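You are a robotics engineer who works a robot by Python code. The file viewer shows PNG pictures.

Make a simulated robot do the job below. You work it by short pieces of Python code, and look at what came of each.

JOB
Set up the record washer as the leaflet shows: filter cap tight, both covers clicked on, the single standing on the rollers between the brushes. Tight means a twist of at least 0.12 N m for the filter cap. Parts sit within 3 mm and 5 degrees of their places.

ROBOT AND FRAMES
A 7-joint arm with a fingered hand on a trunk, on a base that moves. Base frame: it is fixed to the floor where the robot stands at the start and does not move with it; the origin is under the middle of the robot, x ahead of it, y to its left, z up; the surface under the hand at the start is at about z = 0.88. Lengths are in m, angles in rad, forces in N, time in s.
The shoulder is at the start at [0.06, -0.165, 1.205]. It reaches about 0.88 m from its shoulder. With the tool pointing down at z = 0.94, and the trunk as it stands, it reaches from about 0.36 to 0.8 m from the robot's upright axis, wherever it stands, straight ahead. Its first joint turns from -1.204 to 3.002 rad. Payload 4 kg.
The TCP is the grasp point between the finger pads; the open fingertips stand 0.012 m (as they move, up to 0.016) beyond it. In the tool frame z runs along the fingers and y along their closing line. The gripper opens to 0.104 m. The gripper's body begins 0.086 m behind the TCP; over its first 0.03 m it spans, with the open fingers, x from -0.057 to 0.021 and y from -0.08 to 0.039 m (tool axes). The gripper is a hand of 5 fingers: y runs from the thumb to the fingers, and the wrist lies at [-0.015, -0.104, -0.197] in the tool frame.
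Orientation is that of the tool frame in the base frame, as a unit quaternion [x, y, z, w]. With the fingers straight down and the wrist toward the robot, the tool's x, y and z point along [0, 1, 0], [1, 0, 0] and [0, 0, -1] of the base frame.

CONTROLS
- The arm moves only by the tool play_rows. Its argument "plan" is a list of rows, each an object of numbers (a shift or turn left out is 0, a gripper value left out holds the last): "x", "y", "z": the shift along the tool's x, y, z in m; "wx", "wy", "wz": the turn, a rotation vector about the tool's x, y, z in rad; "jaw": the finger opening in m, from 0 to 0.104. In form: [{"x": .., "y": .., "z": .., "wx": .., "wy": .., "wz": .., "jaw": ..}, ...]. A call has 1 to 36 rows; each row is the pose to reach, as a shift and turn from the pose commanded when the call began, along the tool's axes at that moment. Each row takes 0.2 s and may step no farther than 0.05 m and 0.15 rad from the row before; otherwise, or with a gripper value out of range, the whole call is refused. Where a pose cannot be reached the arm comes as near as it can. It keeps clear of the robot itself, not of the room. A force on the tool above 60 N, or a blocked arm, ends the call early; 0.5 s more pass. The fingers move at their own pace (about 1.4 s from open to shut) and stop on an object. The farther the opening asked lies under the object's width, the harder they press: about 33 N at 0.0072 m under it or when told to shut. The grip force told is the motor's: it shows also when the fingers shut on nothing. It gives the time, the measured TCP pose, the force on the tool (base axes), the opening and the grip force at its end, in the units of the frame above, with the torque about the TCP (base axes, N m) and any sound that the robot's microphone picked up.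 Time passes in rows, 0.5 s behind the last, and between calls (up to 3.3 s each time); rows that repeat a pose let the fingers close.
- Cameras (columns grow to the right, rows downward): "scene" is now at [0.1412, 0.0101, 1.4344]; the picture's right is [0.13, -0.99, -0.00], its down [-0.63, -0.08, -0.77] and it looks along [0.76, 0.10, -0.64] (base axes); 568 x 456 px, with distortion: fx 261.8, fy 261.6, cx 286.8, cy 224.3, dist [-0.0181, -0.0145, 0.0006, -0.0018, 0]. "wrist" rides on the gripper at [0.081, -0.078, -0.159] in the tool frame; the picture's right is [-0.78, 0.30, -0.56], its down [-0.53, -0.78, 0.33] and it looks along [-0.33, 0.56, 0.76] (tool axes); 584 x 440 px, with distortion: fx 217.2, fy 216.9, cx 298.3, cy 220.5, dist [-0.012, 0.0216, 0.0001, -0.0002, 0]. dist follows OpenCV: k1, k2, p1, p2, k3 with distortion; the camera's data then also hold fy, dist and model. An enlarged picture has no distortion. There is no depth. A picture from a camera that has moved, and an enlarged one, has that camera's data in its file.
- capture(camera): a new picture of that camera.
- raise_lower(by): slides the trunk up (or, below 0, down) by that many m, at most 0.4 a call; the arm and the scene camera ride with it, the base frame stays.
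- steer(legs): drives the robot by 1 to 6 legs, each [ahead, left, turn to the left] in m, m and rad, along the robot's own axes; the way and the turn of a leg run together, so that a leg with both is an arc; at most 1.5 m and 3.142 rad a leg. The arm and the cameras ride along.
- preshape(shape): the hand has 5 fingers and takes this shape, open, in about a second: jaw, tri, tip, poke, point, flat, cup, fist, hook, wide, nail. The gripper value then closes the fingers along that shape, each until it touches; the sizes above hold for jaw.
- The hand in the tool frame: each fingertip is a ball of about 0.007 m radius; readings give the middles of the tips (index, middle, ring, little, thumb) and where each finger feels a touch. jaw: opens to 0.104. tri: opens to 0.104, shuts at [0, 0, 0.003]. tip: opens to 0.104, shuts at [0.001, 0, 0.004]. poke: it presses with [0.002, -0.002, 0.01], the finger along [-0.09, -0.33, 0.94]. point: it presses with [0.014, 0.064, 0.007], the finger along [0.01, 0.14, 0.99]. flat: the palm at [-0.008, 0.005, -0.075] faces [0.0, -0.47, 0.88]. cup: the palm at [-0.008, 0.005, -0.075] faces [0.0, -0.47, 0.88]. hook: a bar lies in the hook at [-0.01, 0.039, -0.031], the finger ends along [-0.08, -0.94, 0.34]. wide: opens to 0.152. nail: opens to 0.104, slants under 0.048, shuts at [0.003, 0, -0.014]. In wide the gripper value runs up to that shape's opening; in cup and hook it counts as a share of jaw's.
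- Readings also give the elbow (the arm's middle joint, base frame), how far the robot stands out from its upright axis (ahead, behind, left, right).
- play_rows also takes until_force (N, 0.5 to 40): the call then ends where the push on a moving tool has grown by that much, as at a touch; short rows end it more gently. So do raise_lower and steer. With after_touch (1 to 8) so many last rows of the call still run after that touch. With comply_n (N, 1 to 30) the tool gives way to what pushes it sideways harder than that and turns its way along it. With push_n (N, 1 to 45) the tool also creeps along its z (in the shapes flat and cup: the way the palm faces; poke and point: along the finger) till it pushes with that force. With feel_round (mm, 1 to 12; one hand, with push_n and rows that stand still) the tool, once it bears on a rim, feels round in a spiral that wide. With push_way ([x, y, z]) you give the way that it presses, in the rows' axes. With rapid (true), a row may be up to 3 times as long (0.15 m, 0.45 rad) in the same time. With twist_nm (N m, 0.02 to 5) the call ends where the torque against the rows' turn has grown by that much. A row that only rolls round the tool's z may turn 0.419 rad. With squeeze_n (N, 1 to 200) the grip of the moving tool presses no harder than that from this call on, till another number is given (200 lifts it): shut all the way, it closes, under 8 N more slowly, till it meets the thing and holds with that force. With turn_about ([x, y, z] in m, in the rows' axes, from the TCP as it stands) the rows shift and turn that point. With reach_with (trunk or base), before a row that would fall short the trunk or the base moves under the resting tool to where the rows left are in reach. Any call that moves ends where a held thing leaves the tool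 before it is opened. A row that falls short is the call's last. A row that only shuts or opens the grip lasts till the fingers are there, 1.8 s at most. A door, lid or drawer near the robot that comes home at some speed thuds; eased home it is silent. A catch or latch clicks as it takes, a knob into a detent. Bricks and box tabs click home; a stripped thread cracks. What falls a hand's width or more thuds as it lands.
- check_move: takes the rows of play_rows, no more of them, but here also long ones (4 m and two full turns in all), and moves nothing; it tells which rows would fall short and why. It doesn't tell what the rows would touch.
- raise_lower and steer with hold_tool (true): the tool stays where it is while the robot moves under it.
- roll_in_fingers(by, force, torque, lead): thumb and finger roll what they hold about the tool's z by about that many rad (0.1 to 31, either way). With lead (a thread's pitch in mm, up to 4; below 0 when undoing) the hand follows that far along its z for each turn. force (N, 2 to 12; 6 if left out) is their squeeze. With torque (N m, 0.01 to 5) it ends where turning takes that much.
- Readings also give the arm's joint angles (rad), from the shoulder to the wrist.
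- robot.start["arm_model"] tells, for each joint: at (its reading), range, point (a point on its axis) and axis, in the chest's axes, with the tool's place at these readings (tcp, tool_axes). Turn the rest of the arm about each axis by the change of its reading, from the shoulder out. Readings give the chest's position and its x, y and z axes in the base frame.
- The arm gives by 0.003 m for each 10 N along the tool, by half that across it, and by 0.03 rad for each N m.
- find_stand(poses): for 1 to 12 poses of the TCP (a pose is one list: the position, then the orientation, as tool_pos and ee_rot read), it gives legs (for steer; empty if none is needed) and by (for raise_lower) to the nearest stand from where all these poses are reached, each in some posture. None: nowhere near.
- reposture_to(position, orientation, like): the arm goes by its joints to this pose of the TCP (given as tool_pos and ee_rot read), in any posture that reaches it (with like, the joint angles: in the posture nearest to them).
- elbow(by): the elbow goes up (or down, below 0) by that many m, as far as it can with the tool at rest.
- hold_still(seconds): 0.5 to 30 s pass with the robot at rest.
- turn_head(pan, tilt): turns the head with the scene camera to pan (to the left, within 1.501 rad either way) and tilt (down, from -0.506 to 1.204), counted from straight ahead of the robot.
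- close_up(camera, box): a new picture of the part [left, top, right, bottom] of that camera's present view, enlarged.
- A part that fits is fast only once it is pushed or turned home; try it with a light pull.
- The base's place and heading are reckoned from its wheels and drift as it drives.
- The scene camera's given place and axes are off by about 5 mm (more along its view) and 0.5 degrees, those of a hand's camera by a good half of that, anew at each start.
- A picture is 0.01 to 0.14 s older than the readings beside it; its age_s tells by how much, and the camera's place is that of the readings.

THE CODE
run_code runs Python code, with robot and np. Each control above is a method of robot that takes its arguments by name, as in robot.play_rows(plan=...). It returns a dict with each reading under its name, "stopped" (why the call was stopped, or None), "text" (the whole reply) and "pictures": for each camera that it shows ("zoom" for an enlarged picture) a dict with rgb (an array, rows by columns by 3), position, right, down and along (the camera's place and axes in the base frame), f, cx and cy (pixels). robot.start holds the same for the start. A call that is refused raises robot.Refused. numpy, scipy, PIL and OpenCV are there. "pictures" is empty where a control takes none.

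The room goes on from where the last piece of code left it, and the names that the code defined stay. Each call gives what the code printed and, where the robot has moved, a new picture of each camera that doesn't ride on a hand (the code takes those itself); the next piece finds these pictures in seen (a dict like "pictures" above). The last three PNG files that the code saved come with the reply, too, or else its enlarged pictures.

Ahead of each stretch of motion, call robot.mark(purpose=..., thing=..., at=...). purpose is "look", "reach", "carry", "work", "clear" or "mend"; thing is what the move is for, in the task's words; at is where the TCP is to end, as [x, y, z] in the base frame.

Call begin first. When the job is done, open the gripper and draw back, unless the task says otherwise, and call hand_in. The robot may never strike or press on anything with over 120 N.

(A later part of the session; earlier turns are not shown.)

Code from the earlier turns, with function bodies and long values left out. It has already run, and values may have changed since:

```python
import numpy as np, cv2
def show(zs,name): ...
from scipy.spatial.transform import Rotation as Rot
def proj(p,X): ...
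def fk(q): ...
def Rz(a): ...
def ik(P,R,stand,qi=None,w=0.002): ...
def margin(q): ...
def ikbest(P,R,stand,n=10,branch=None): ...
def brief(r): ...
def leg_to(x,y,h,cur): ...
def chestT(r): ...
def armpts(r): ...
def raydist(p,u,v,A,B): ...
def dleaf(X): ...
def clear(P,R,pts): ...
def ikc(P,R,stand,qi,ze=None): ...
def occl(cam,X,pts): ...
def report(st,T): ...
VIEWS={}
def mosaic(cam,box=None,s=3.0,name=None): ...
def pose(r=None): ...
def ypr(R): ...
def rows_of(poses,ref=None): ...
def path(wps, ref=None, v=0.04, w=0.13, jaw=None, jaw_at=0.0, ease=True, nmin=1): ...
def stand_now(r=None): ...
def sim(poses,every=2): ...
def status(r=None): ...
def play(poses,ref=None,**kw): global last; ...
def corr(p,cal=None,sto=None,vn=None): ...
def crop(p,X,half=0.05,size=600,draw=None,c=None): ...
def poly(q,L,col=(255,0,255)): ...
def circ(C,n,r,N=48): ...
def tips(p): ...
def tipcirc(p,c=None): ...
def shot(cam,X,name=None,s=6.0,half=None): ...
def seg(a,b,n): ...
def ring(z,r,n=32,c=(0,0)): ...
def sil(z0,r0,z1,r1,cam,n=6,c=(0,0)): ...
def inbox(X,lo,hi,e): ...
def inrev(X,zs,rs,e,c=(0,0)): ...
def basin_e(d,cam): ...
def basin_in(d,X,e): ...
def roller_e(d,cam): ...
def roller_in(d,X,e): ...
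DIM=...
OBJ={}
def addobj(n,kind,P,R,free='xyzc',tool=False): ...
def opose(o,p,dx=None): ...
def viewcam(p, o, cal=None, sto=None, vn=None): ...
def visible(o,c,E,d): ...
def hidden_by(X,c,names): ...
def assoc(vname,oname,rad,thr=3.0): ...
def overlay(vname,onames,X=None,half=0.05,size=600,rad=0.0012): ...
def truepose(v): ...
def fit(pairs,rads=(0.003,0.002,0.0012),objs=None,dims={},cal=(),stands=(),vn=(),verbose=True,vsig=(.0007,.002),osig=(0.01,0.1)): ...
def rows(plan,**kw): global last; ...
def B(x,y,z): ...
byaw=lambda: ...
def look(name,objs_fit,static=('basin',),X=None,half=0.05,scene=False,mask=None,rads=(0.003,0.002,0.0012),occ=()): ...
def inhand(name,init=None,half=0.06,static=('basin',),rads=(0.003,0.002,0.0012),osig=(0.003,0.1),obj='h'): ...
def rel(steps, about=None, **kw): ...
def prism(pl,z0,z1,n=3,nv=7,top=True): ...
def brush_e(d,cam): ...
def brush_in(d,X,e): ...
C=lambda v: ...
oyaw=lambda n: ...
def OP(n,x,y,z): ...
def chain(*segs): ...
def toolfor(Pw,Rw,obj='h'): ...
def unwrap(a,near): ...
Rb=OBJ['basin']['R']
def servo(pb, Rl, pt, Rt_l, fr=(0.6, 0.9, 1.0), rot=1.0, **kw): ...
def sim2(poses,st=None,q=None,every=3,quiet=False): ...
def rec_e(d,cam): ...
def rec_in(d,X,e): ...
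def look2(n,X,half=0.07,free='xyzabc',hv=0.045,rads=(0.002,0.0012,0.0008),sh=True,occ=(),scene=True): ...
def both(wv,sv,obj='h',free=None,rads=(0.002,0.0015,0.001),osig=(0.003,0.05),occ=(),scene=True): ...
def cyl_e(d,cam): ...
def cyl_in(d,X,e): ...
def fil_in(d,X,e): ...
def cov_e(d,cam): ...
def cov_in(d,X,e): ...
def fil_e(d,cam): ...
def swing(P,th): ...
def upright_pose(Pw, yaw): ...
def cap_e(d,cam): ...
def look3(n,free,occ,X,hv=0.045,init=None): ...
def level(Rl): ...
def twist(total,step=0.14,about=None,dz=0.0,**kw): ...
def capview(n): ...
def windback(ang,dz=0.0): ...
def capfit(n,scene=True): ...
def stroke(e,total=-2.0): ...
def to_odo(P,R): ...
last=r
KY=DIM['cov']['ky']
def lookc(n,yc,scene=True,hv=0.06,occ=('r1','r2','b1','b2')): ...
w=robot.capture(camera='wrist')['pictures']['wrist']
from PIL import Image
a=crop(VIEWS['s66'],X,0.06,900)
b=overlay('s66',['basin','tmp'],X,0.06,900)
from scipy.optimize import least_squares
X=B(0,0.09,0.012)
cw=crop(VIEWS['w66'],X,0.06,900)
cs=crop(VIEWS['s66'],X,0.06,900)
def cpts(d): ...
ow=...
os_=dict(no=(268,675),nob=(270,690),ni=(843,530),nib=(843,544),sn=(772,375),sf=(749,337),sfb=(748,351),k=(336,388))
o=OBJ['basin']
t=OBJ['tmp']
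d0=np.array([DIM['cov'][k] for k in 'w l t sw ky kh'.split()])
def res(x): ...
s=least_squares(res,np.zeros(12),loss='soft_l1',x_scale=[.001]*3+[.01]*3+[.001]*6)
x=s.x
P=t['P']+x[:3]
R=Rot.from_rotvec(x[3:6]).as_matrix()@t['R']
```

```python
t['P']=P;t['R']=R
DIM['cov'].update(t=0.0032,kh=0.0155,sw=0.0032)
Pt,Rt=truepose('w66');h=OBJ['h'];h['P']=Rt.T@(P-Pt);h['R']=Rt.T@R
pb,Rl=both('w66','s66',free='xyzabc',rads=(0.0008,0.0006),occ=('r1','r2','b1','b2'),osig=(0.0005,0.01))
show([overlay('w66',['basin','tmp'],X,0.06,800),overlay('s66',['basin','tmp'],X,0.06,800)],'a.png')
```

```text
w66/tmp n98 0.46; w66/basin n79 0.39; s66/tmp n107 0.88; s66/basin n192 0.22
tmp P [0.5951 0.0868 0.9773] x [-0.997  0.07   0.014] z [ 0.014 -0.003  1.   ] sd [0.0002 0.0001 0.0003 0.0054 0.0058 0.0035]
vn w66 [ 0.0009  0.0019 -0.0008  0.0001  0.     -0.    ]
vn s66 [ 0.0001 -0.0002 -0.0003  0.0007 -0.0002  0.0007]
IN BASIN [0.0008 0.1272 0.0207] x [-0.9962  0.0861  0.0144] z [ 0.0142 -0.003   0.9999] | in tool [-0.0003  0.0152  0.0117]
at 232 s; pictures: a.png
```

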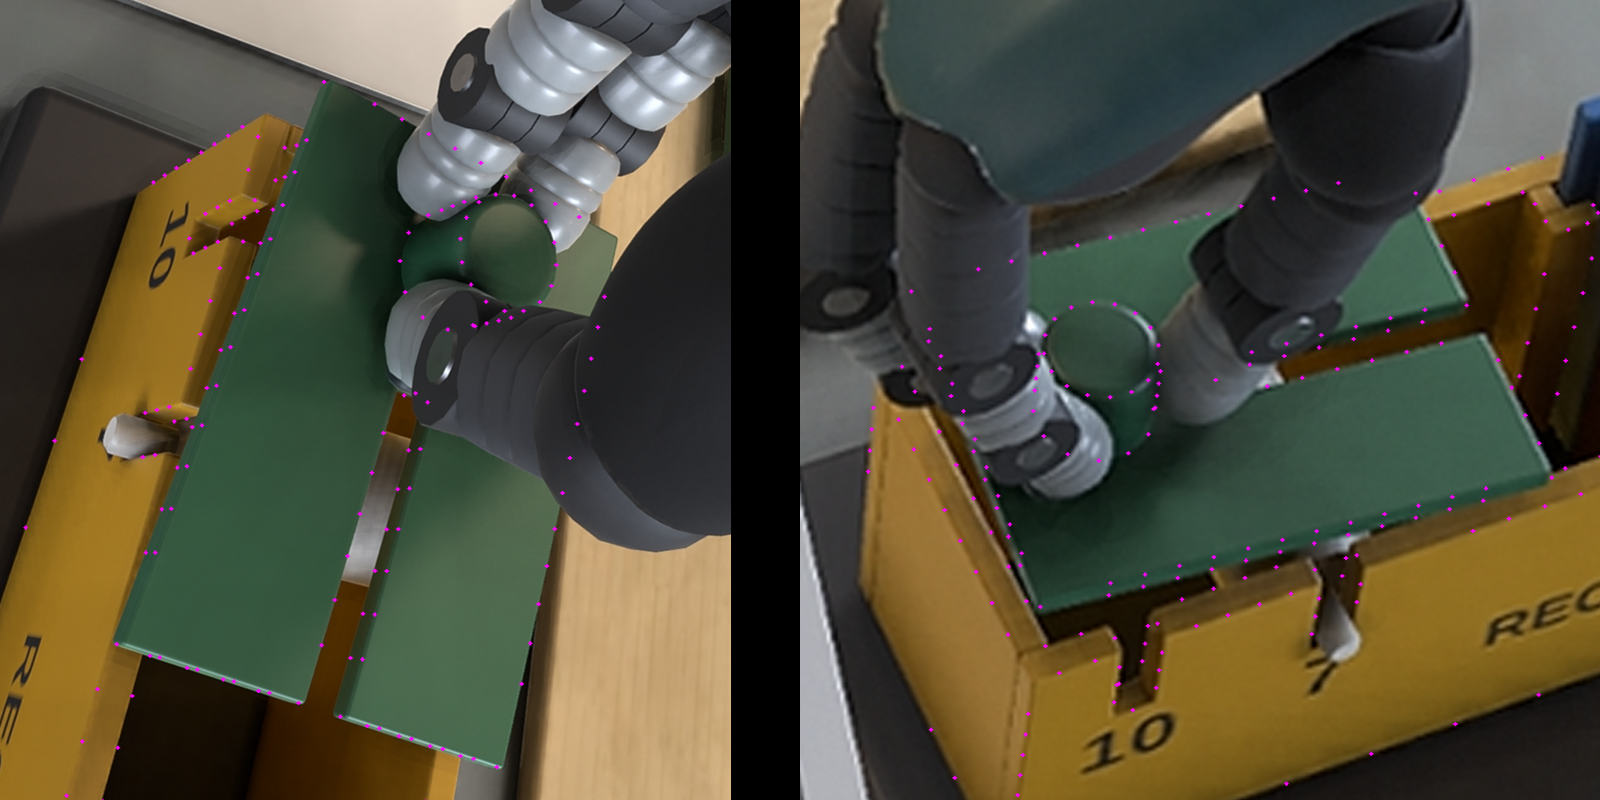

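```python
RZ=Rot.from_rotvec([0,0,np.pi]).as_matrix()
robot.mark(purpose='carry',thing='left cover',at=[float(v) for v in B(0,0.1112,0.0150)])
r=servo(pb,Rl,(0,0.1297,0.0125),RZ,fr=(0.3,0.6,0.85,1.0))
def lookc(n,yc,scene=True,hv=0.06,occ=('r1','r2','b1','b2'),rads=(0.0012,0.0008,0.0006)):
    wv,sv='w%s'%n,'s%s'%n;occ=list(occ)
    m=shot('wrist',[B(0,yc,0),B(0,yc*0.3,0),B(0,yc*1.5,-0.03),last['tool_pos']],wv,half=0.05);m['occ']=['h']+occ
    fit([(wv,'basin')],objs=[],vn=[wv],rads=(0.003,0.002,0.0012),vsig=(.001,.002),verbose=False)
    fit([(wv,'h')],rads=rads,osig=(0.0005,0.015),verbose=False)
    m=shot('scene',[B(0,yc*0.5,0)],sv,half=0.09);m['occ']=['h']+occ
    out=both(wv,sv,free='xyzabc',rads=rads,occ=occ,scene=scene,osig=(0.001,0.015))
    X=B(0,yc,0.005);show([overlay(wv,['basin','tmp'],X,hv,800),overlay(sv,['basin','tmp'],X,hv,800)],'a.png');return out
pb,Rl=lookc(67,0.09)
```

```text
d [-0.0009  0.0025 -0.0082] w [-0.0021 -0.0144  0.0862]
stop: None | t 233.2 P [0.5922 0.0749 0.9813] ypr [ 1.519 -0.003 -0.02 ] F [-0.4, 0.0, -0.6] T [0.01, -0.01, 0.02] gap 0.009 grip 7.9
   q [1.021, 1.728, -1.895, 1.621, -0.442, 0.627, 1.201] elbow [0.3996, -0.1, 1.4277] chest z 1.4132 clear [0.139 0.016]
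    ['touch: [[0.0047, 0.0042, 0.0042], [-0.0069, 0.0076, 0.0039], -, -, [-0.0012, -0.0078, 0.0032]]', "joints allow a turn about the tool's z of: [3.316, -4.189]"]
w67/tmp n80 0.59; w67/basin n75 0.39; s67/tmp n92 0.83; s67/basin n182 0.20
tmp P [0.5933 0.0872 0.9691] x [-1.    -0.012  0.019] z [0.019 0.04  0.999] sd [0.0002 0.0001 0.0004 0.0077 0.0066 0.0047]
vn w67 [ 0.0001  0.0014 -0.0003  0.0007 -0.0006 -0.0005]
vn s67 [ 0.0001 -0.0001 -0.0002  0.0004 -0.      0.0009]
IN BASIN [-0.001   0.1276  0.0125] x [-0.9998  0.0039  0.0191] z [0.0192 0.0401 0.999 ] | in tool [-0.0008  0.015   0.0119]
at 233 s; pictures: scene, a.png
```

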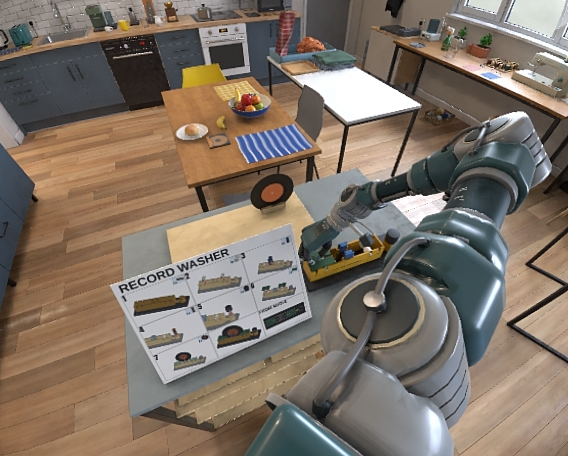

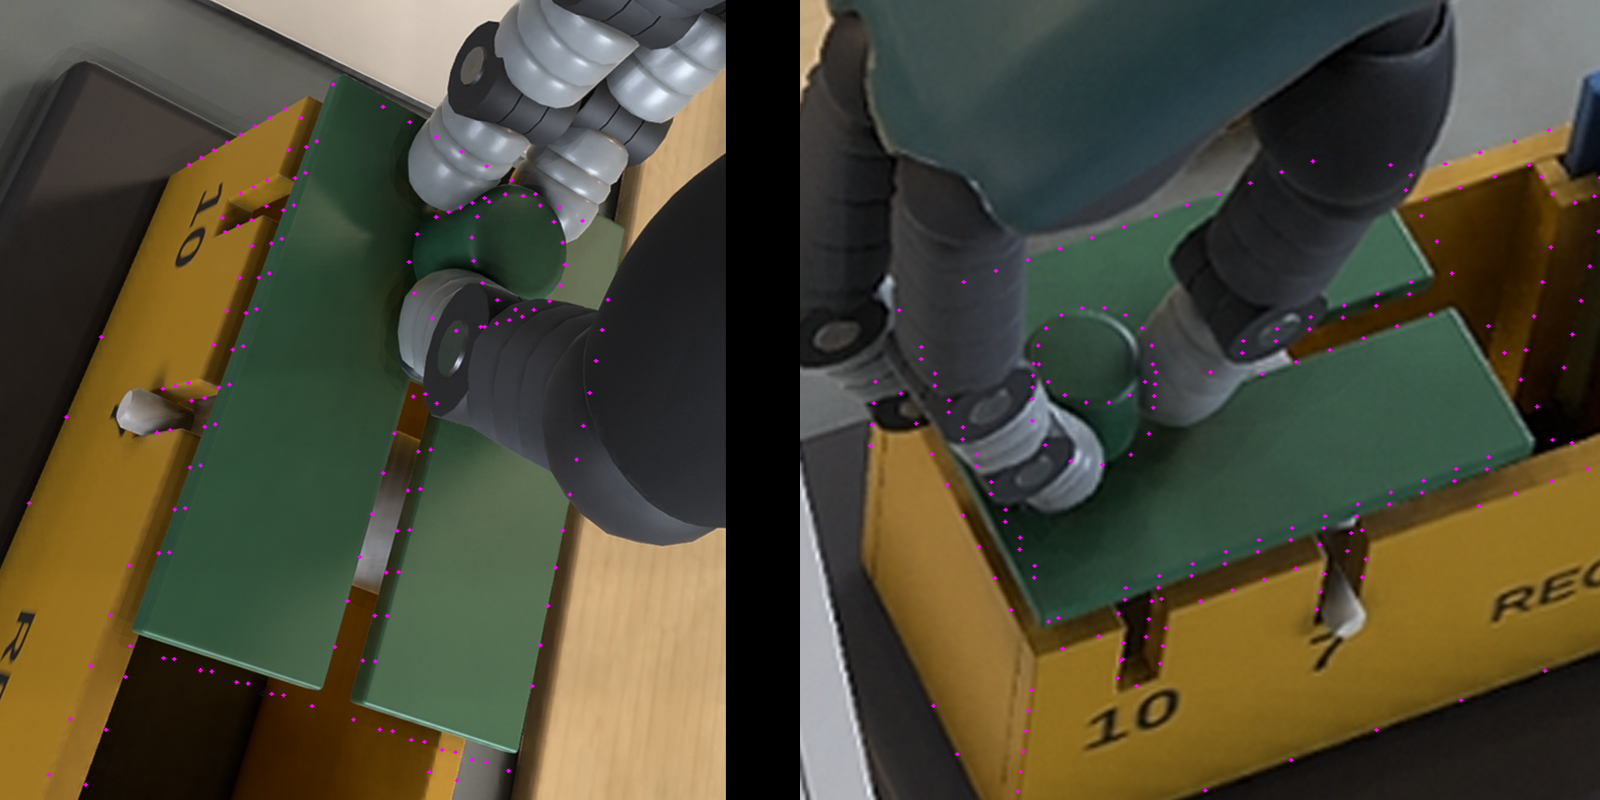

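```python
def cornerfit(wv,sv,ow,os_,X,half,size):
    cw=crop(VIEWS[wv],X,half,size);cs=crop(VIEWS[sv],X,half,size) if sv else None
    o=OBJ['basin'];t=OBJ['tmp'];d0=np.array([DIM['cov'][k] for k in 'w l t sw ky kh'.split()]);c=cpts(d0)
    def res(x):
        P=t['P']+x[:3];R=Rot.from_rotvec(x[3:6]).as_matrix()@t['R'];r=[]
        for cam,ob in((cw,ow),(cs,os_)):
            for k,u in ob.items(): r+=list((proj(cam,P+R@np.array(c[k]))[0]-u)/2.)
        return np.array(r)
    s=least_squares(res,np.zeros(6),loss='soft_l1',x_scale=[.001]*3+[.01]*3);x=s.x
    P=t['P']+x[:3];R=Rot.from_rotvec(x[3:6]).as_matrix()@t['R'];t['P']=P;t['R']=R
    Pt,Rt=truepose(wv);h=OBJ['h'];h['P']=Rt.T@(P-Pt);h['R']=Rt.T@R
    print(s.fun.round(1));pb=o['R'].T@(P-o['P']);Rl=o['R'].T@R;print('basin frame',pb,Rl[:,0],Rl[:,2],'tool',h['P'])
    return pb,Rl
X=B(0,0.09,0.005)
cornerfit('w67','s67',dict(no=(345,73),nob=(334,79),ni=(145,635),nib=(133,631),sn=(321,688),sf=(363,702),sfb=(351,698),fi=(517,751),fo=(625,227)),
 dict(no=(239,609),nob=(241,622),ni=(733,439),nib=(733,452),sn=(655,308),sf=(632,272),sfb=(632,285)),X,0.06,800)
pb,Rl=both('w67','s67',free='xyzabc',rads=(0.0008,0.0006),occ=('r1','r2','b1','b2'),osig=(0.0005,0.01))
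show([overlay('w67',['basin','tmp'],X,0.06,800),overlay('s67',['basin','tmp'],X,0.06,800)],'a.png')
print(last['text'])
```

```text
[ 0.4 -0.2  0.8 -0.4 -0.5 -1.7  0.6 -0.4  0.9  0.6  0.4  0.2  0.3  1.1 -0.3  0.4  0.2  1.4  2.6  1.2  0.9  0.7  0.9  0.4 -0.5 -0.  -1.2 -0.8  0.3  1.  -0.9
  0.7]
basin frame [-0.0003  0.1297  0.0125] [-0.9998 -0.0063  0.0174] [0.0174 0.0044 0.9998] tool [-0.0014  0.0172  0.0118]
w67/tmp n99 0.67; w67/basin n76 0.35; s67/tmp n102 0.62; s67/basin n182 0.19
tmp P [0.5934 0.0892 0.9691] x [-1.    -0.027  0.012] z [0.012 0.009 1.   ] sd [0.0002 0.0001 0.0003 0.0055 0.0056 0.0035]
vn w67 [ 0.0001  0.0015 -0.0002  0.0005 -0.0005 -0.0008]
vn s67 [ 0.     -0.0001 -0.0001  0.0004 -0.      0.001 ]
IN BASIN [-0.0008  0.1296  0.0124] x [-0.9999 -0.0111  0.0119] z [0.0118 0.009  0.9999] | in tool [-0.0008  0.017   0.012 ]
t: 233.2
tool_pos: [0.5922, 0.0749, 0.9813]
ee_rot: [0.026, 1.0, -0.002, 0.01]
wrist_force: [-0.4, 0.0, -0.6]
wrist_torque: [0.01, -0.01, 0.02]
finger_gap: 0.009
finger_force: 7.9
shape: tri
fingertips: [[0.0084, 0.0083, 0.0047], [-0.0084, 0.0115, 0.0039], [-0.0247, -0.0042, -0.0643], [-0.0375, -0.0063, -0.0713], [-0.0003, -0.014, 0.0025]]
touch: [[0.0047, 0.0042, 0.0042], [-0.0069, 0.0076, 0.0039], -, -, [-0.0012, -0.0078, 0.0032]]
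joint angles: [1.021, 1.728, -1.895, 1.621, -0.442, 0.627, 1.201]
elbow: [0.3996, -0.1, 1.4277]
joints allow a turn about the tool's z of: [3.316, -4.189]
trunk travel left (down, up): [-0.908, 0.002]
robot x, y, heading: [0.0897, 0.2986, 0.606]
stands out: [0.347, 0.24, 0.24, 0.621]
chest position: [0.0937, 0.2962, 1.4132]
chest axes: [[0.8223, 0.569, -0.0006], [-0.569, 0.8223, 0.0045], [0.0031, -0.0034, 1.0]]
head pan, tilt: [-0.948, 0.85]
at 233 s; pictures: a.png
```

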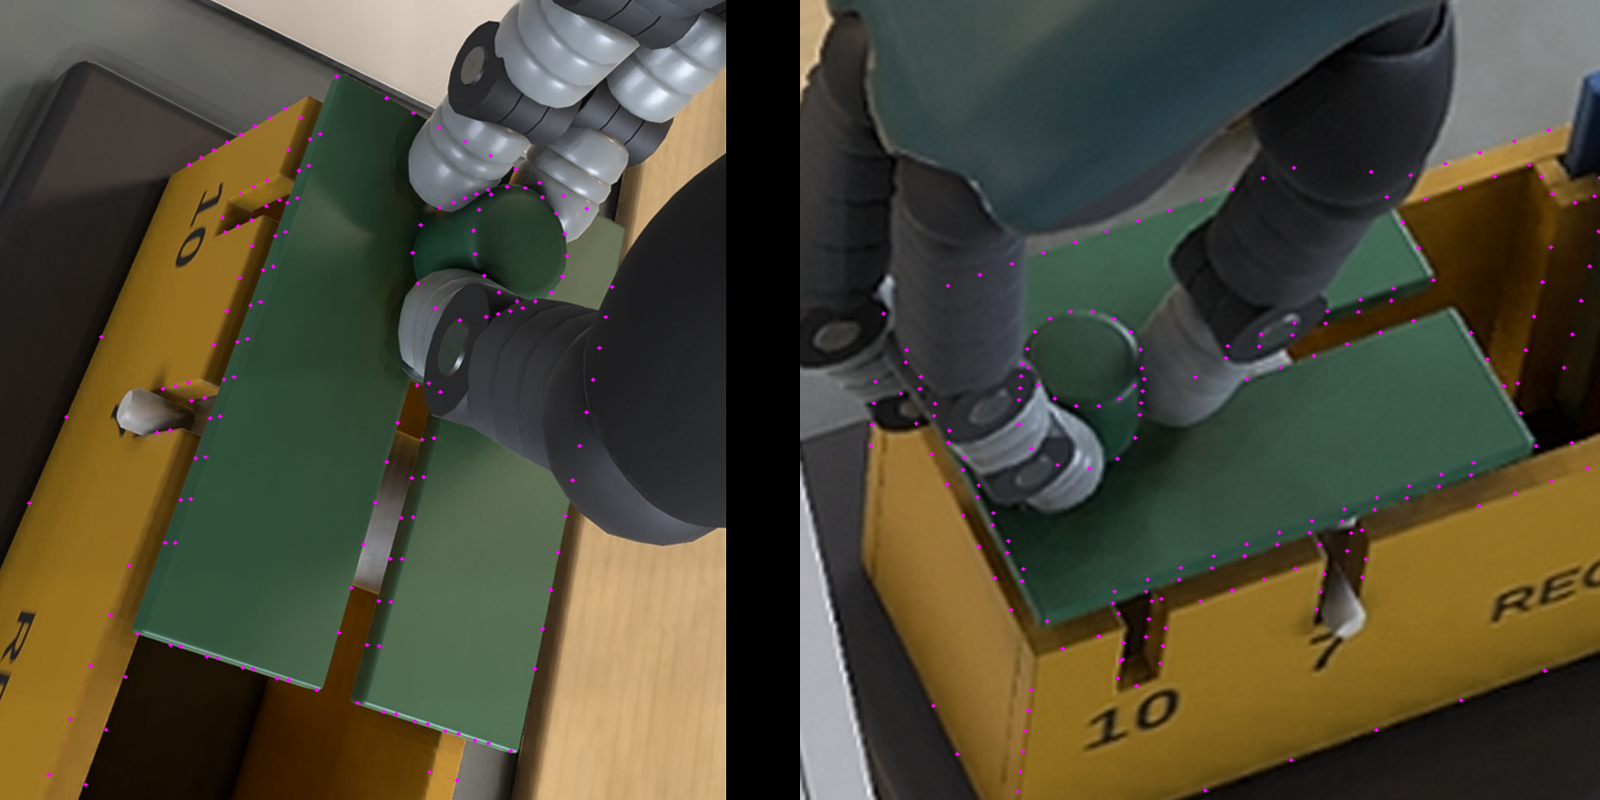

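```python
robot.mark(purpose='carry',thing='left cover',at=[float(v) for v in B(0,0.1112,0.0085)])
dx=Rb@np.array([0.0005,0,0])
r=rel([(dx+[0,0,-z],) for z in (0.002,0.004,0.006,0.008,0.010,0.012)],until_force=5)
print(r['text'][:400])
pb,Rl=lookc(68,0.09)
```

```text
stop: stopped in row 6: the force on the tool changed by as much as was asked; the commanded pose now lies on the row's line, as far along as the tool got | t 235.2 P [0.5924 0.0735 0.9742] ypr [ 1.519 -0.003 -0.02 ] F [-0.4, 0.1, 1.1] T [0.01, -0.01, -0.01] gap 0.0088 grip 11.7
   q [1.018, 1.707, -1.916, 1.599, -0.401, 0.62, 1.161] elbow [0.4054, -0.0953, 1.4195] chest z 1.4131 clear [0.138 0.02 ]
    ['touch: [[0.0056, 0.0045, 0.0034], [-0.0079, 0.0077, 0.004], -, -, [-0.0007, -0.0074, 0.0028]]', "joints allow a turn about the tool's z of: [3.142, -4.189]", 'heard: snap', "stopped in row 6: the force on the tool changed by as much as was asked; the commanded pose now lies on the row's line, as far along as the tool got"]
t: 235.2
tool_pos: [0.5924, 0.0735, 0.9742]
ee_rot: [0.026, 1.0, -0.002, 0.01]
wrist_force: [-0.4, 0.1, 1.1]
wrist_torque: [0.01, -0.01, -0.01]
finger_gap: 0.0088
finger_force: 11.7
shape: tri
fingertips: [[0.0083, 0.0072, 0.0039], [-0.0084, 0.0115, 0.0039], [-0.0247, -0.0042, -0.0643], [-0.0375, -0.0063, -0.0713], [0.0008, -0.0134, 0.0028]]
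touch: [[0.0056, 0.0045, 0.0034], [-0.0079, 0.0077, 0.00
w68/tmp n97 0.44; w68/basin n66 0.45; s68/tmp n99 0.66; s68/basin n165 0.22
tmp P [0.5939 0.089  0.9613] x [-1.    -0.012  0.004] z [ 0.004 -0.002  1.   ] sd [0.0002 0.0001 0.0004 0.0061 0.0066 0.0037]
vn w68 [-0.0007  0.0023 -0.0001  0.0004  0.0003 -0.0001]
vn s68 [-0.     -0.0001 -0.0001  0.0004 -0.0001  0.0007]
IN BASIN [-0.0003  0.1294  0.0046] x [-1.      0.0045  0.0041] z [ 0.0041 -0.0025  1.    ] | in tool [-0.0019  0.0175  0.0127]
at 235 s; pictures: scene, a.png
```

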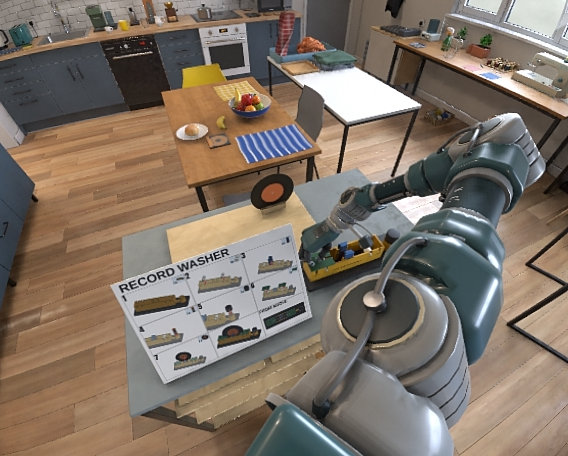

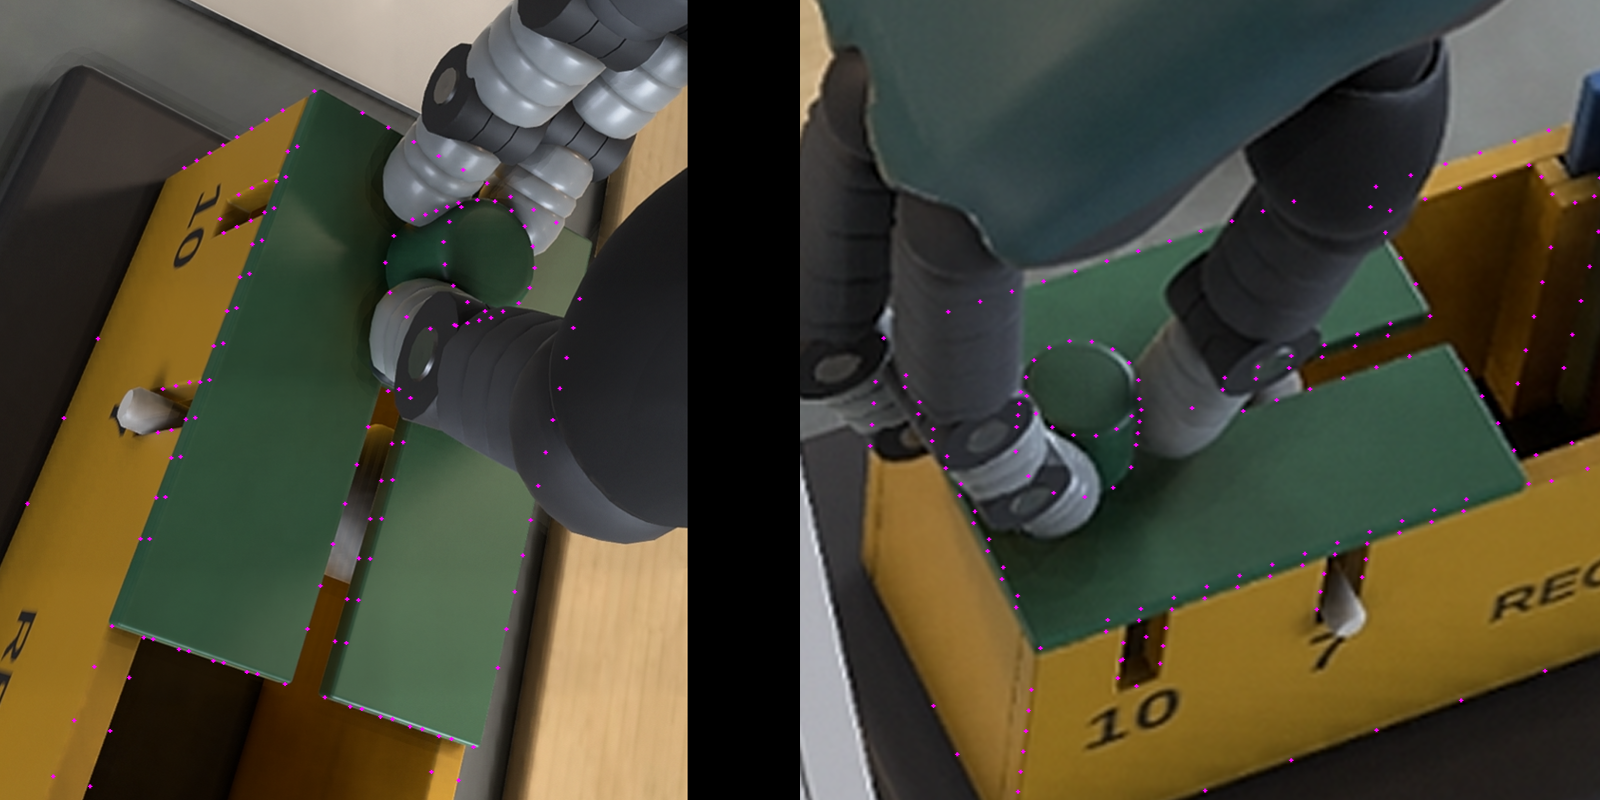

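```python
robot.mark(purpose='work',thing='left cover',at=[float(v) for v in B(0,0.1112,0.0150)])
r=rel([([0,0,-z],) for z in (0.0015,0.003,0.0045)],until_force=10)
pb,Rl=lookc(69,0.09)
```

```text
stop: None | t 236.0 P [0.5921 0.0749 0.973 ] ypr [ 1.517 -0.001 -0.022] F [-0.5, 0.3, 10.4] T [-0.03, -0.04, -0.05] gap 0.0091 grip 12.2
   q [1.018, 1.702, -1.92, 1.592, -0.389, 0.62, 1.148] elbow [0.4031, -0.0963, 1.4243] chest z 1.413 clear [0.138 0.02 ]
    ['touch: [[0.0052, 0.0051, 0.0039], [-0.0068, 0.008, 0.0042], -, -, [0.0005, -0.0084, 0.0041]]', "joints allow a turn about the tool's z of: [3.142, -4.014]"]
w69/tmp n99 0.40; w69/basin n65 0.44; s69/tmp n100 0.66; s69/basin n166 0.22
tmp P [0.594  0.089  0.9608] x [-1.    -0.012  0.006] z [0.006 0.004 1.   ] sd [0.0002 0.0001 0.0004 0.0062 0.0065 0.0037]
vn w69 [-0.0002  0.0021  0.0002  0.0001 -0.0003  0.    ]
vn s69 [ 0.0001 -0.0002 -0.0002  0.0006 -0.0002  0.0008]
IN BASIN [-0.0002  0.1294  0.0041] x [-1.      0.0047  0.0063] z [0.0063 0.0042 1.    ] | in tool [-0.0018  0.0162  0.0124]
at 236 s; pictures: scene, a.png
```

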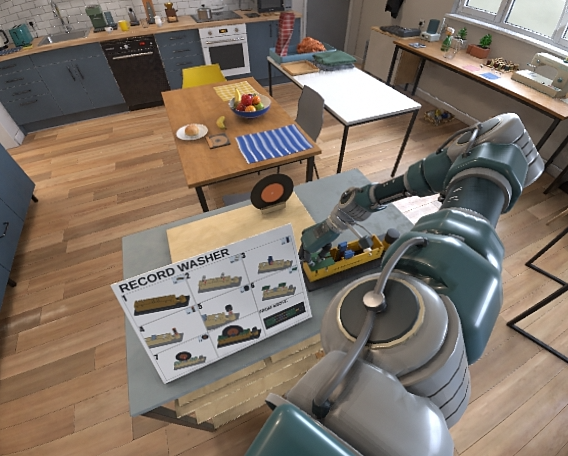

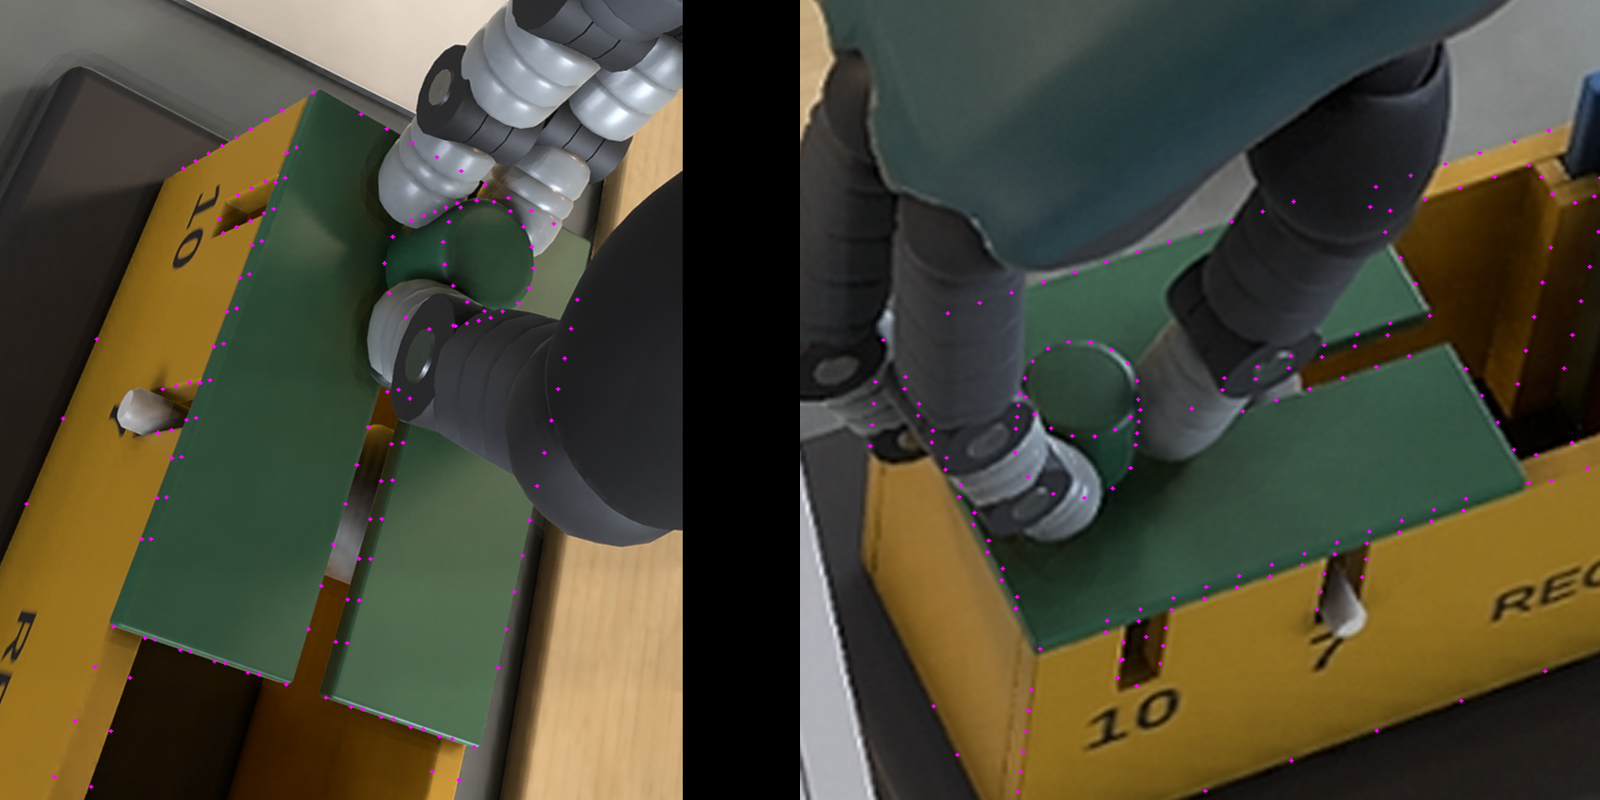

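```python
r=rel([([0,0,z],) for z in (0.003,0.005,0.0062)])
pb,Rl=lookc(70,0.09)
```

```text
stop: None | t 237.1 P [0.5919 0.0738 0.9727] ypr [ 1.517 -0.003 -0.02 ] F [-1.6, 1.6, -1.0] T [0.05, 0.0, 0.02] gap 0.0083 grip 9.8
   q [1.014, 1.707, -1.911, 1.599, -0.403, 0.621, 1.161] elbow [0.4056, -0.0999, 1.4199] chest z 1.4118 clear [0.14 0.02]
    ['touch: [[0.0053, 0.0057, 0.0042], [-0.0068, 0.0083, 0.0037], -, -, [-0.0009, -0.0083, 0.0028]]', "joints allow a turn about the tool's z of: [3.142, -4.189]"]
w70/tmp n86 0.64; w70/basin n65 0.38; s70/tmp n93 0.53; s70/basin n172 0.21
tmp P [0.5945 0.0872 0.9601] x [-1.     0.013  0.015] z [0.015 0.047 0.999] sd [0.0002 0.0001 0.0004 0.0071 0.0066 0.0045]
vn w70 [ 0.0014  0.0009 -0.      0.0004 -0.0014 -0.001 ]
vn s70 [ 0.     -0.     -0.0001  0.0006 -0.0002  0.0006]
IN BASIN [0.0002 0.1276 0.0034] x [-0.9995  0.0293  0.0147] z [0.016  0.0469 0.9988] | in tool [-0.0008  0.0168  0.0126]
at 237 s; pictures: scene, a.png
```

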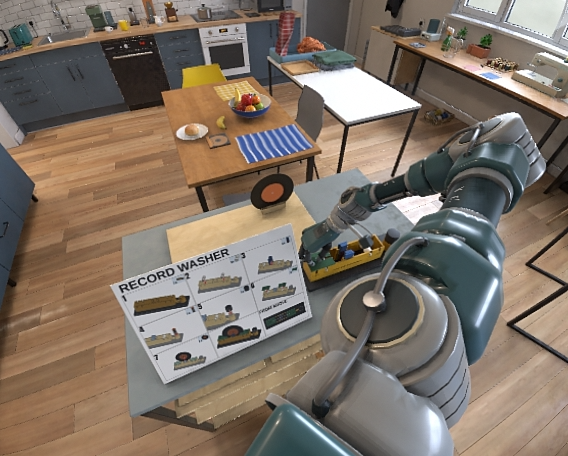

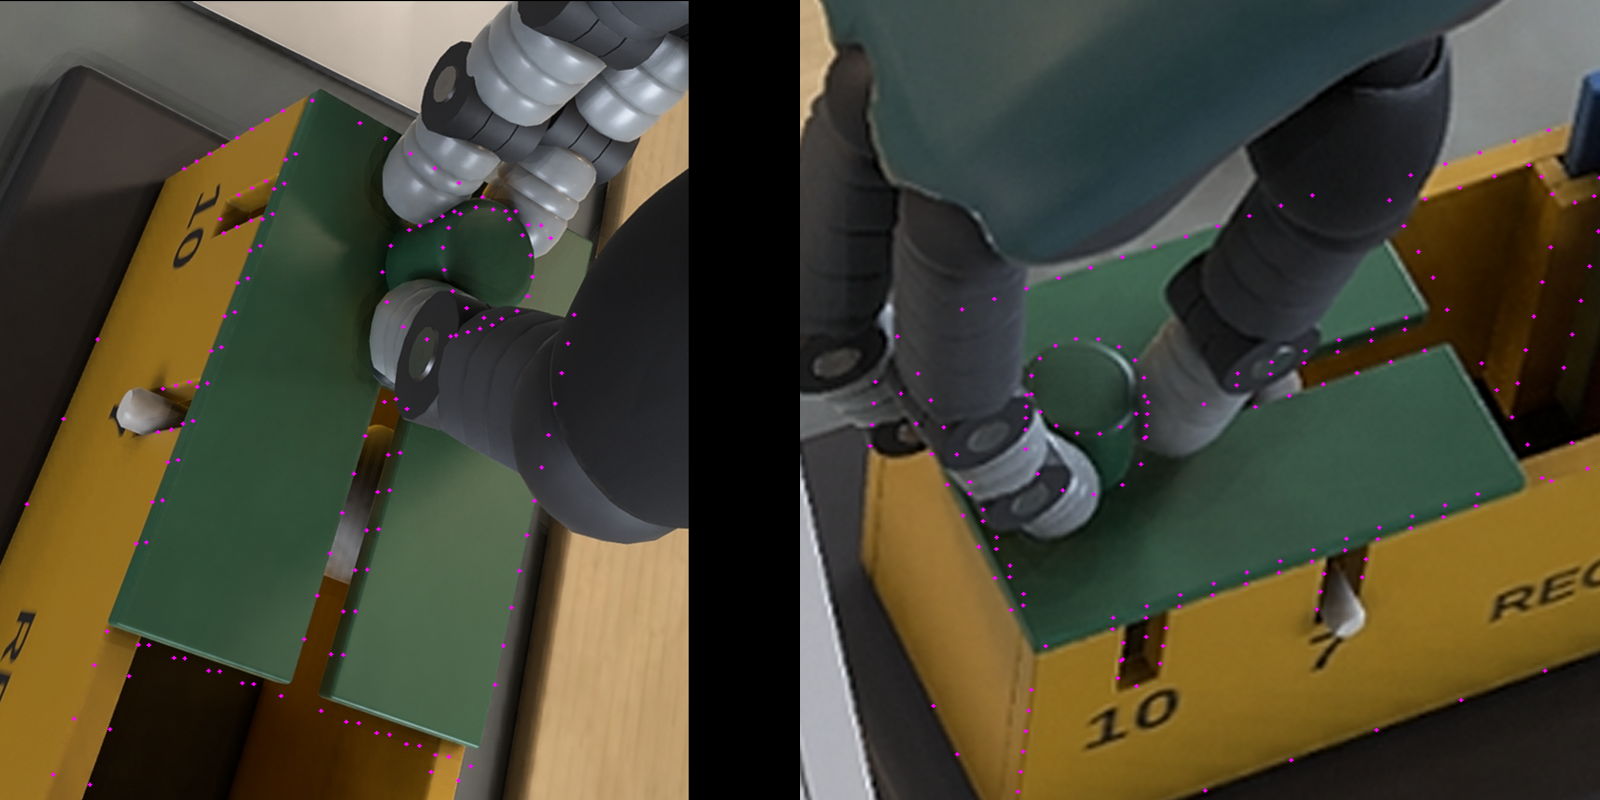

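```python
r=rel([([0,0,z],) for z in (0.001,)])
m=shot('scene',[B(0,0.045,0)],'s71',half=0.09)
X=B(0,0.09,0.005)
show([crop(VIEWS['s69'],X,0.06,800),crop(VIEWS['s71'],X,0.06,800)],'a.png')
```

```text
stop: None | t 237.4 P [0.5922 0.074  0.9728] ypr [ 1.517 -0.003 -0.02 ] F [-0.6, 0.7, -3.6] T [0.0, 0.02, -0.02] gap 0.0086 grip 12.4
   q [1.014, 1.707, -1.911, 1.6, -0.405, 0.621, 1.164] elbow [0.4056, -0.0999, 1.4199] chest z 1.4118 clear [0.14 0.02]
    ['touch: [[0.0051, 0.0051, 0.0046], [-0.0069, 0.008, 0.0033], -, -, [-0.0002, -0.0077, 0.003]]', "joints allow a turn about the tool's z of: [3.142, -4.189]"]
at 237 s; pictures: scene, a.png
```

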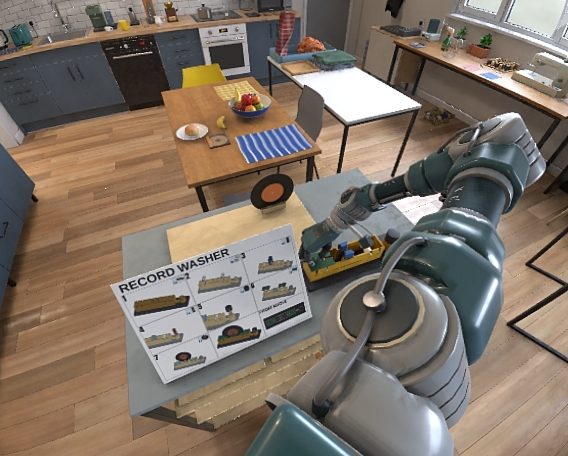

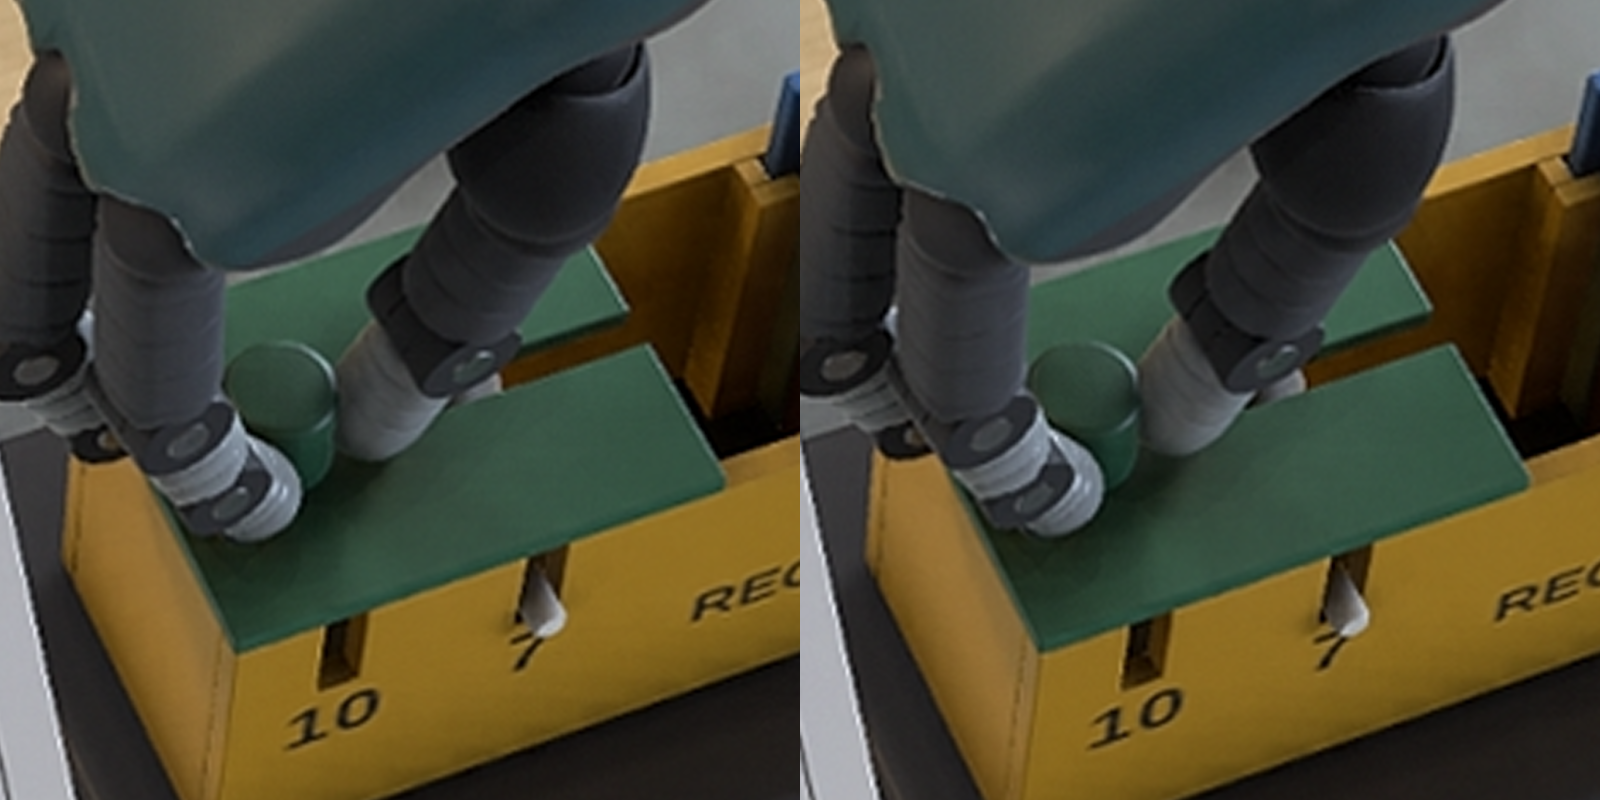

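```python
print(OBJ['c2'], KY, OP('c2',0,KY,0.0125))
```

```text
{'kind': 'cov', 'P': array([0.7456, 0.1256, 0.8986]), 'R': array([[ 0.9978, -0.0656,  0.    ],
       [ 0.0656,  0.9978,  0.    ],
       [ 0.    ,  0.    ,  1.    ]]), 'free': 'xyzc', 'tool': False} 0.018519532191283997 [0.7443 0.1441 0.9111]
at 237 s; pictures: none, as the robot has not moved
```

```python
P0,R0=pose();G=OP('c2',0,KY,0.0125)
ya=1.58
pl=path([(P0+[0,-0.002,0.03],(1.52,0,0)),(np.array([0.66,0.075,1.015]),(1.54,0,0)),(np.array([0.73,0.125,0.99]),(ya,0,0)),(G+[0,0,0.035],(ya,0,0))],jaw=0.042,jaw_at=0.4)
q=sim2(pl,every=1)
ref=pl[-1][:2]
p2=path([(G,(ya,0,0))],ref=ref);q=sim2(p2,q=q,quiet=True)
T=B(0,-0.1297+KY,0.025)
p3=path([(G+[0,-0.01,0.05],(ya,0,0)),(np.array([0.71,0.0,1.0]),(ya,0,0)),(np.array([0.63,-0.13,1.01]),(ya-0.05,0,0)),(T+[0,0,0.01],(ya-0.05,0,0))],ref=p2[-1][:2]);q=sim2(p3,q=q)
```

```text
0 [0.592 0.073 0.991] e0.0000 [ 1.09  1.81 -2.03  2.09  0.09 -0.66  1.88] [ 0.37 -0.12  1.43] m0.42 [0.121 0.014]
1 [0.616 0.073 1.011] e0.0000 [ 1.07  1.83 -1.91  2.07  0.27 -0.63  1.71] [ 0.37 -0.12  1.44] m0.45 [0.112 0.024]
2 [0.653 0.074 1.015] e0.0000 [ 1.06  1.77 -1.83  1.97  0.42 -0.59  1.58] [ 0.39 -0.11  1.43] m0.55 [0.09  0.051]
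3 [0.688 0.086 1.011] e0.0000 [ 1.07  1.69 -1.79  1.86  0.53 -0.58  1.47] [ 0.41 -0.1   1.42] m0.65 [0.066 0.068]
4 [0.715 0.109 1.001] e0.0000 [ 1.08  1.59 -1.78  1.77  0.58 -0.58  1.43] [ 0.43 -0.08  1.4 ] m0.74 [0.039 0.087]
5 [0.736 0.132 0.98 ] e0.0000 [ 1.08  1.48 -1.78  1.67  0.57 -0.58  1.46] [ 0.46 -0.06  1.39] m0.78 [0.013 0.069]
6 [0.743 0.14  0.958] e0.0000 [ 1.05  1.41 -1.79  1.6   0.53 -0.56  1.52] [ 0.47 -0.05  1.37] m0.77 [0.001 0.065]
7 [0.744 0.144 0.946] e0.0000 [ 1.03  1.38 -1.79  1.57  0.5  -0.55  1.55] [ 0.48 -0.04  1.37] m0.77 [-0.001  0.065]
   worst e,margin,clear [ 0.     0.42  -0.001  0.014] end q [ 1.03  1.38 -1.79  1.57  0.5  -0.55  1.55] elbow [ 0.48 -0.04  1.37]
   worst e,margin,clear [ 0.     0.771 -0.001  0.068] end q [ 0.95  1.31 -1.79  1.48  0.4  -0.5   1.67] elbow [ 0.49 -0.03  1.35]
0 [0.744 0.143 0.93 ] e0.0000 [ 0.99  1.35 -1.79  1.53  0.46 -0.52  1.61] [ 0.48 -0.03  1.36] m0.77 [-0.    0.07]
3 [0.729 0.063 0.99 ] e0.0000 [ 1.04  1.61 -1.78  1.64  0.65 -0.43  1.34] [ 0.43 -0.09  1.41] m0.78 [0.073 0.12 ]
6 [ 0.691 -0.043  1.005] e0.0000 [ 0.94  1.8  -1.82  1.61  0.75 -0.19  1.2 ] [ 0.38 -0.11  1.44] m0.75 [0.177 0.154]
9 [ 0.626 -0.134  1.009] e0.0000 [ 1.02  1.96 -2.03  1.58  0.71  0.02  1.18] [ 0.33 -0.13  1.46] m0.54 [0.276 0.213]
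11 [ 0.598 -0.152  0.992] e0.0000 [ 1.18  2.01 -2.21  1.55  0.69  0.05  1.13] [ 0.31 -0.14  1.45] m0.36 [0.297 0.227]
   worst e,margin,clear [ 0.    0.36 -0.    0.07] end q [ 1.18  2.01 -2.21  1.55  0.69  0.05  1.13] elbow [ 0.31 -0.14  1.45]
at 237 s; pictures: none, as the robot has not moved
```

```python
am=robot.start['arm_model'];print(am['tool_axes'] if isinstance(am,dict) else am)
Pn,Rn=pose();st=stand_now()
for cand in (np.array(am['tool_axes']),np.array(am['tool_axes']).T):
    R0=cand;p_,r_,_=fk(np.array(last['joint angles']));print(np.linalg.norm(Rot.from_matrix(Rz(st[2])@r_@Rn.T).as_rotvec()),Rz(st[2])@p_+[st[0],st[1],st[3]]-Pn)
```

```text
[[0.0007, 1.0, -0.0011], [1.0, -0.0007, 0.0038], [0.0038, -0.0011, -1.0]]
0.008725171860756933 [-0.0014 -0.003   0.0026]
0.006433364455328263 [-0.0014 -0.003   0.0026]
at 237 s; pictures: none, as the robot has not moved
```

```python
R0=np.array(am['tool_axes']).T
Pn,Rn=pose();G=OP('c2',0,KY,0.0125)
for ya in (1.58,1.3):
    pl=path([(Pn+[0,-0.002,0.03],(1.52,0,0)),(np.array([0.66,0.075,1.015]),(1.52/2+ya/2,0,0)),(np.array([0.73,0.125,0.99]),(ya,0,0)),(G+[0,0,0.035],(ya,0,0))],jaw=0.042,jaw_at=0.4)
    q=sim2(pl,every=2)
    p2=path([(G,(ya,0,0))],ref=pl[-1][:2]);q=sim2(p2,q=q,quiet=True)
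    Tg=B(0,-0.1297+KY,0.025)
    p3=path([(G+[0,-0.01,0.05],(ya,0,0)),(np.array([0.71,0.0,1.0]),(ya,0,0)),(np.array([0.63,-0.13,1.01]),(ya-0.05,0,0)),(Tg+[0,0,0.01],(ya-0.05,0,0))],ref=p2[-1][:2]);q=sim2(p3,q=q)
```

```text
0 [0.592 0.073 0.991] e0.0000 [ 1.01  1.73 -1.86  1.62 -0.46  0.66  1.24] [ 0.4  -0.11  1.43] m0.70 [0.143 0.014]
2 [0.653 0.074 1.015] e0.0000 [ 1.05  1.64 -1.75  1.42 -0.54  0.85  1.34] [ 0.42 -0.09  1.41] m0.81 [0.153 0.051]
4 [0.715 0.109 1.001] e0.0000 [ 1.08  1.43 -1.73  1.17 -0.55  0.94  1.36] [ 0.47 -0.05  1.38] m0.84 [0.144 0.087]
6 [0.743 0.14  0.958] e0.0000 [ 1.01  1.24 -1.72  0.95 -0.48  0.95  1.3 ] [ 0.5  -0.01  1.34] m0.85 [0.113 0.065]
7 [0.744 0.144 0.946] e0.0000 [ 0.99  1.21 -1.71  0.9  -0.46  0.95  1.28] [0.5  0.   1.33] m0.85 [0.105 0.065]
   worst e,margin,clear [0.    0.705 0.105 0.014] end q [ 0.99  1.21 -1.71  0.9  -0.46  0.95  1.28] elbow [0.5  0.   1.33]
   worst e,margin,clear [0.    0.73  0.085 0.068] end q [ 0.9   1.11 -1.69  0.76 -0.39  0.96  1.19] elbow [0.51 0.02 1.31]
0 [0.744 0.143 0.93 ] e0.0000 [ 0.95  1.17 -1.7   0.84 -0.43  0.95  1.23] [0.51 0.01 1.32] m0.81 [0.098 0.07 ]
3 [0.729 0.063 0.99 ] e0.0000 [ 1.    1.38 -1.7   0.94 -0.45  1.07  1.21] [ 0.48 -0.04  1.37] m0.87 [0.174 0.12 ]
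6 [ 0.691 -0.043  1.005] e0.0000 [ 0.89  1.49 -1.74  0.84 -0.29  1.21  0.99] [ 0.45 -0.07  1.38] m0.80 [0.248 0.154]
9 [ 0.626 -0.134  1.009] e0.0000 [ 0.72  1.59 -1.89  0.79  0.01  1.3   0.74] [ 0.43 -0.09  1.4 ] m0.68 [0.306 0.213]
11 [ 0.598 -0.152  0.992] e0.0000 [ 0.64  1.57 -1.98  0.77  0.18  1.31  0.62] [ 0.43 -0.08  1.39] m0.59 [0.308 0.227]
   worst e,margin,clear [0.    0.587 0.098 0.07 ] end q [ 0.64  1.57 -1.98  0.77  0.18  1.31  0.62] elbow [ 0.43 -0.08  1.39]
0 [0.592 0.073 0.991] e0.0000 [ 1.01  1.73 -1.86  1.62 -0.46  0.66  1.24] [ 0.4  -0.11  1.43] m0.70 [0.143 0.014]
2 [0.653 0.074 1.015] e0.0000 [ 1.04  1.67 -1.76  1.48 -0.52  0.74  1.42] [ 0.41 -0.1   1.42] m0.81 [0.151 0.051]
4 [0.715 0.109 1.001] e0.0000 [ 1.06  1.5  -1.73  1.3  -0.55  0.71  1.57] [ 0.46 -0.07  1.39] m0.83 [0.134 0.063]
6 [0.743 0.14  0.958] e0.0000 [ 1.    1.33 -1.72  1.12 -0.46  0.69  1.52] [ 0.49 -0.03  1.36] m0.84 [0.107 0.032]
7 [0.744 0.144 0.946] e0.0000 [ 0.97  1.29 -1.72  1.08 -0.44  0.68  1.49] [ 0.49 -0.02  1.35] m0.85 [0.101 0.032]
   worst e,margin,clear [0.    0.705 0.101 0.014] end q [ 0.97  1.29 -1.72  1.08 -0.44  0.68  1.49] elbow [ 0.49 -0.02  1.35]
   worst e,margin,clear [0.    0.858 0.089 0.035] end q [ 0.88  1.21 -1.68  0.97 -0.34  0.69  1.39] elbow [ 0.5  -0.    1.32]
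0 [0.744 0.143 0.93 ] e0.0000 [ 0.93  1.26 -1.7   1.03 -0.39  0.69  1.44] [ 0.49 -0.01  1.34] m0.87 [0.096 0.037]
3 [0.729 0.063 0.99 ] e0.0000 [ 0.97  1.47 -1.7   1.11 -0.4   0.82  1.41] [ 0.46 -0.06  1.38] m0.86 [0.171 0.106]
6 [ 0.691 -0.043  1.005] e0.0000 [ 0.89  1.59 -1.77  1.01 -0.18  0.98  1.15] [ 0.43 -0.08  1.4 ] m0.79 [0.255 0.161]
9 [ 0.626 -0.134  1.009] e0.0000 [ 0.81  1.68 -1.98  0.95  0.12  1.1   0.89] [ 0.41 -0.1   1.42] m0.59 [0.325 0.217]
11 [ 0.598 -0.152  0.992] e0.0000 [ 0.77  1.65 -2.11  0.93  0.3   1.13  0.75] [ 0.41 -0.1   1.41] m0.46 [0.328 0.23 ]
   worst e,margin,clear [0.    0.457 0.096 0.037] end q [ 0.77  1.65 -2.11  0.93  0.3   1.13  0.75] elbow [ 0.41 -0.1   1.41]
at 237 s; pictures: none, as the robot has not moved
```

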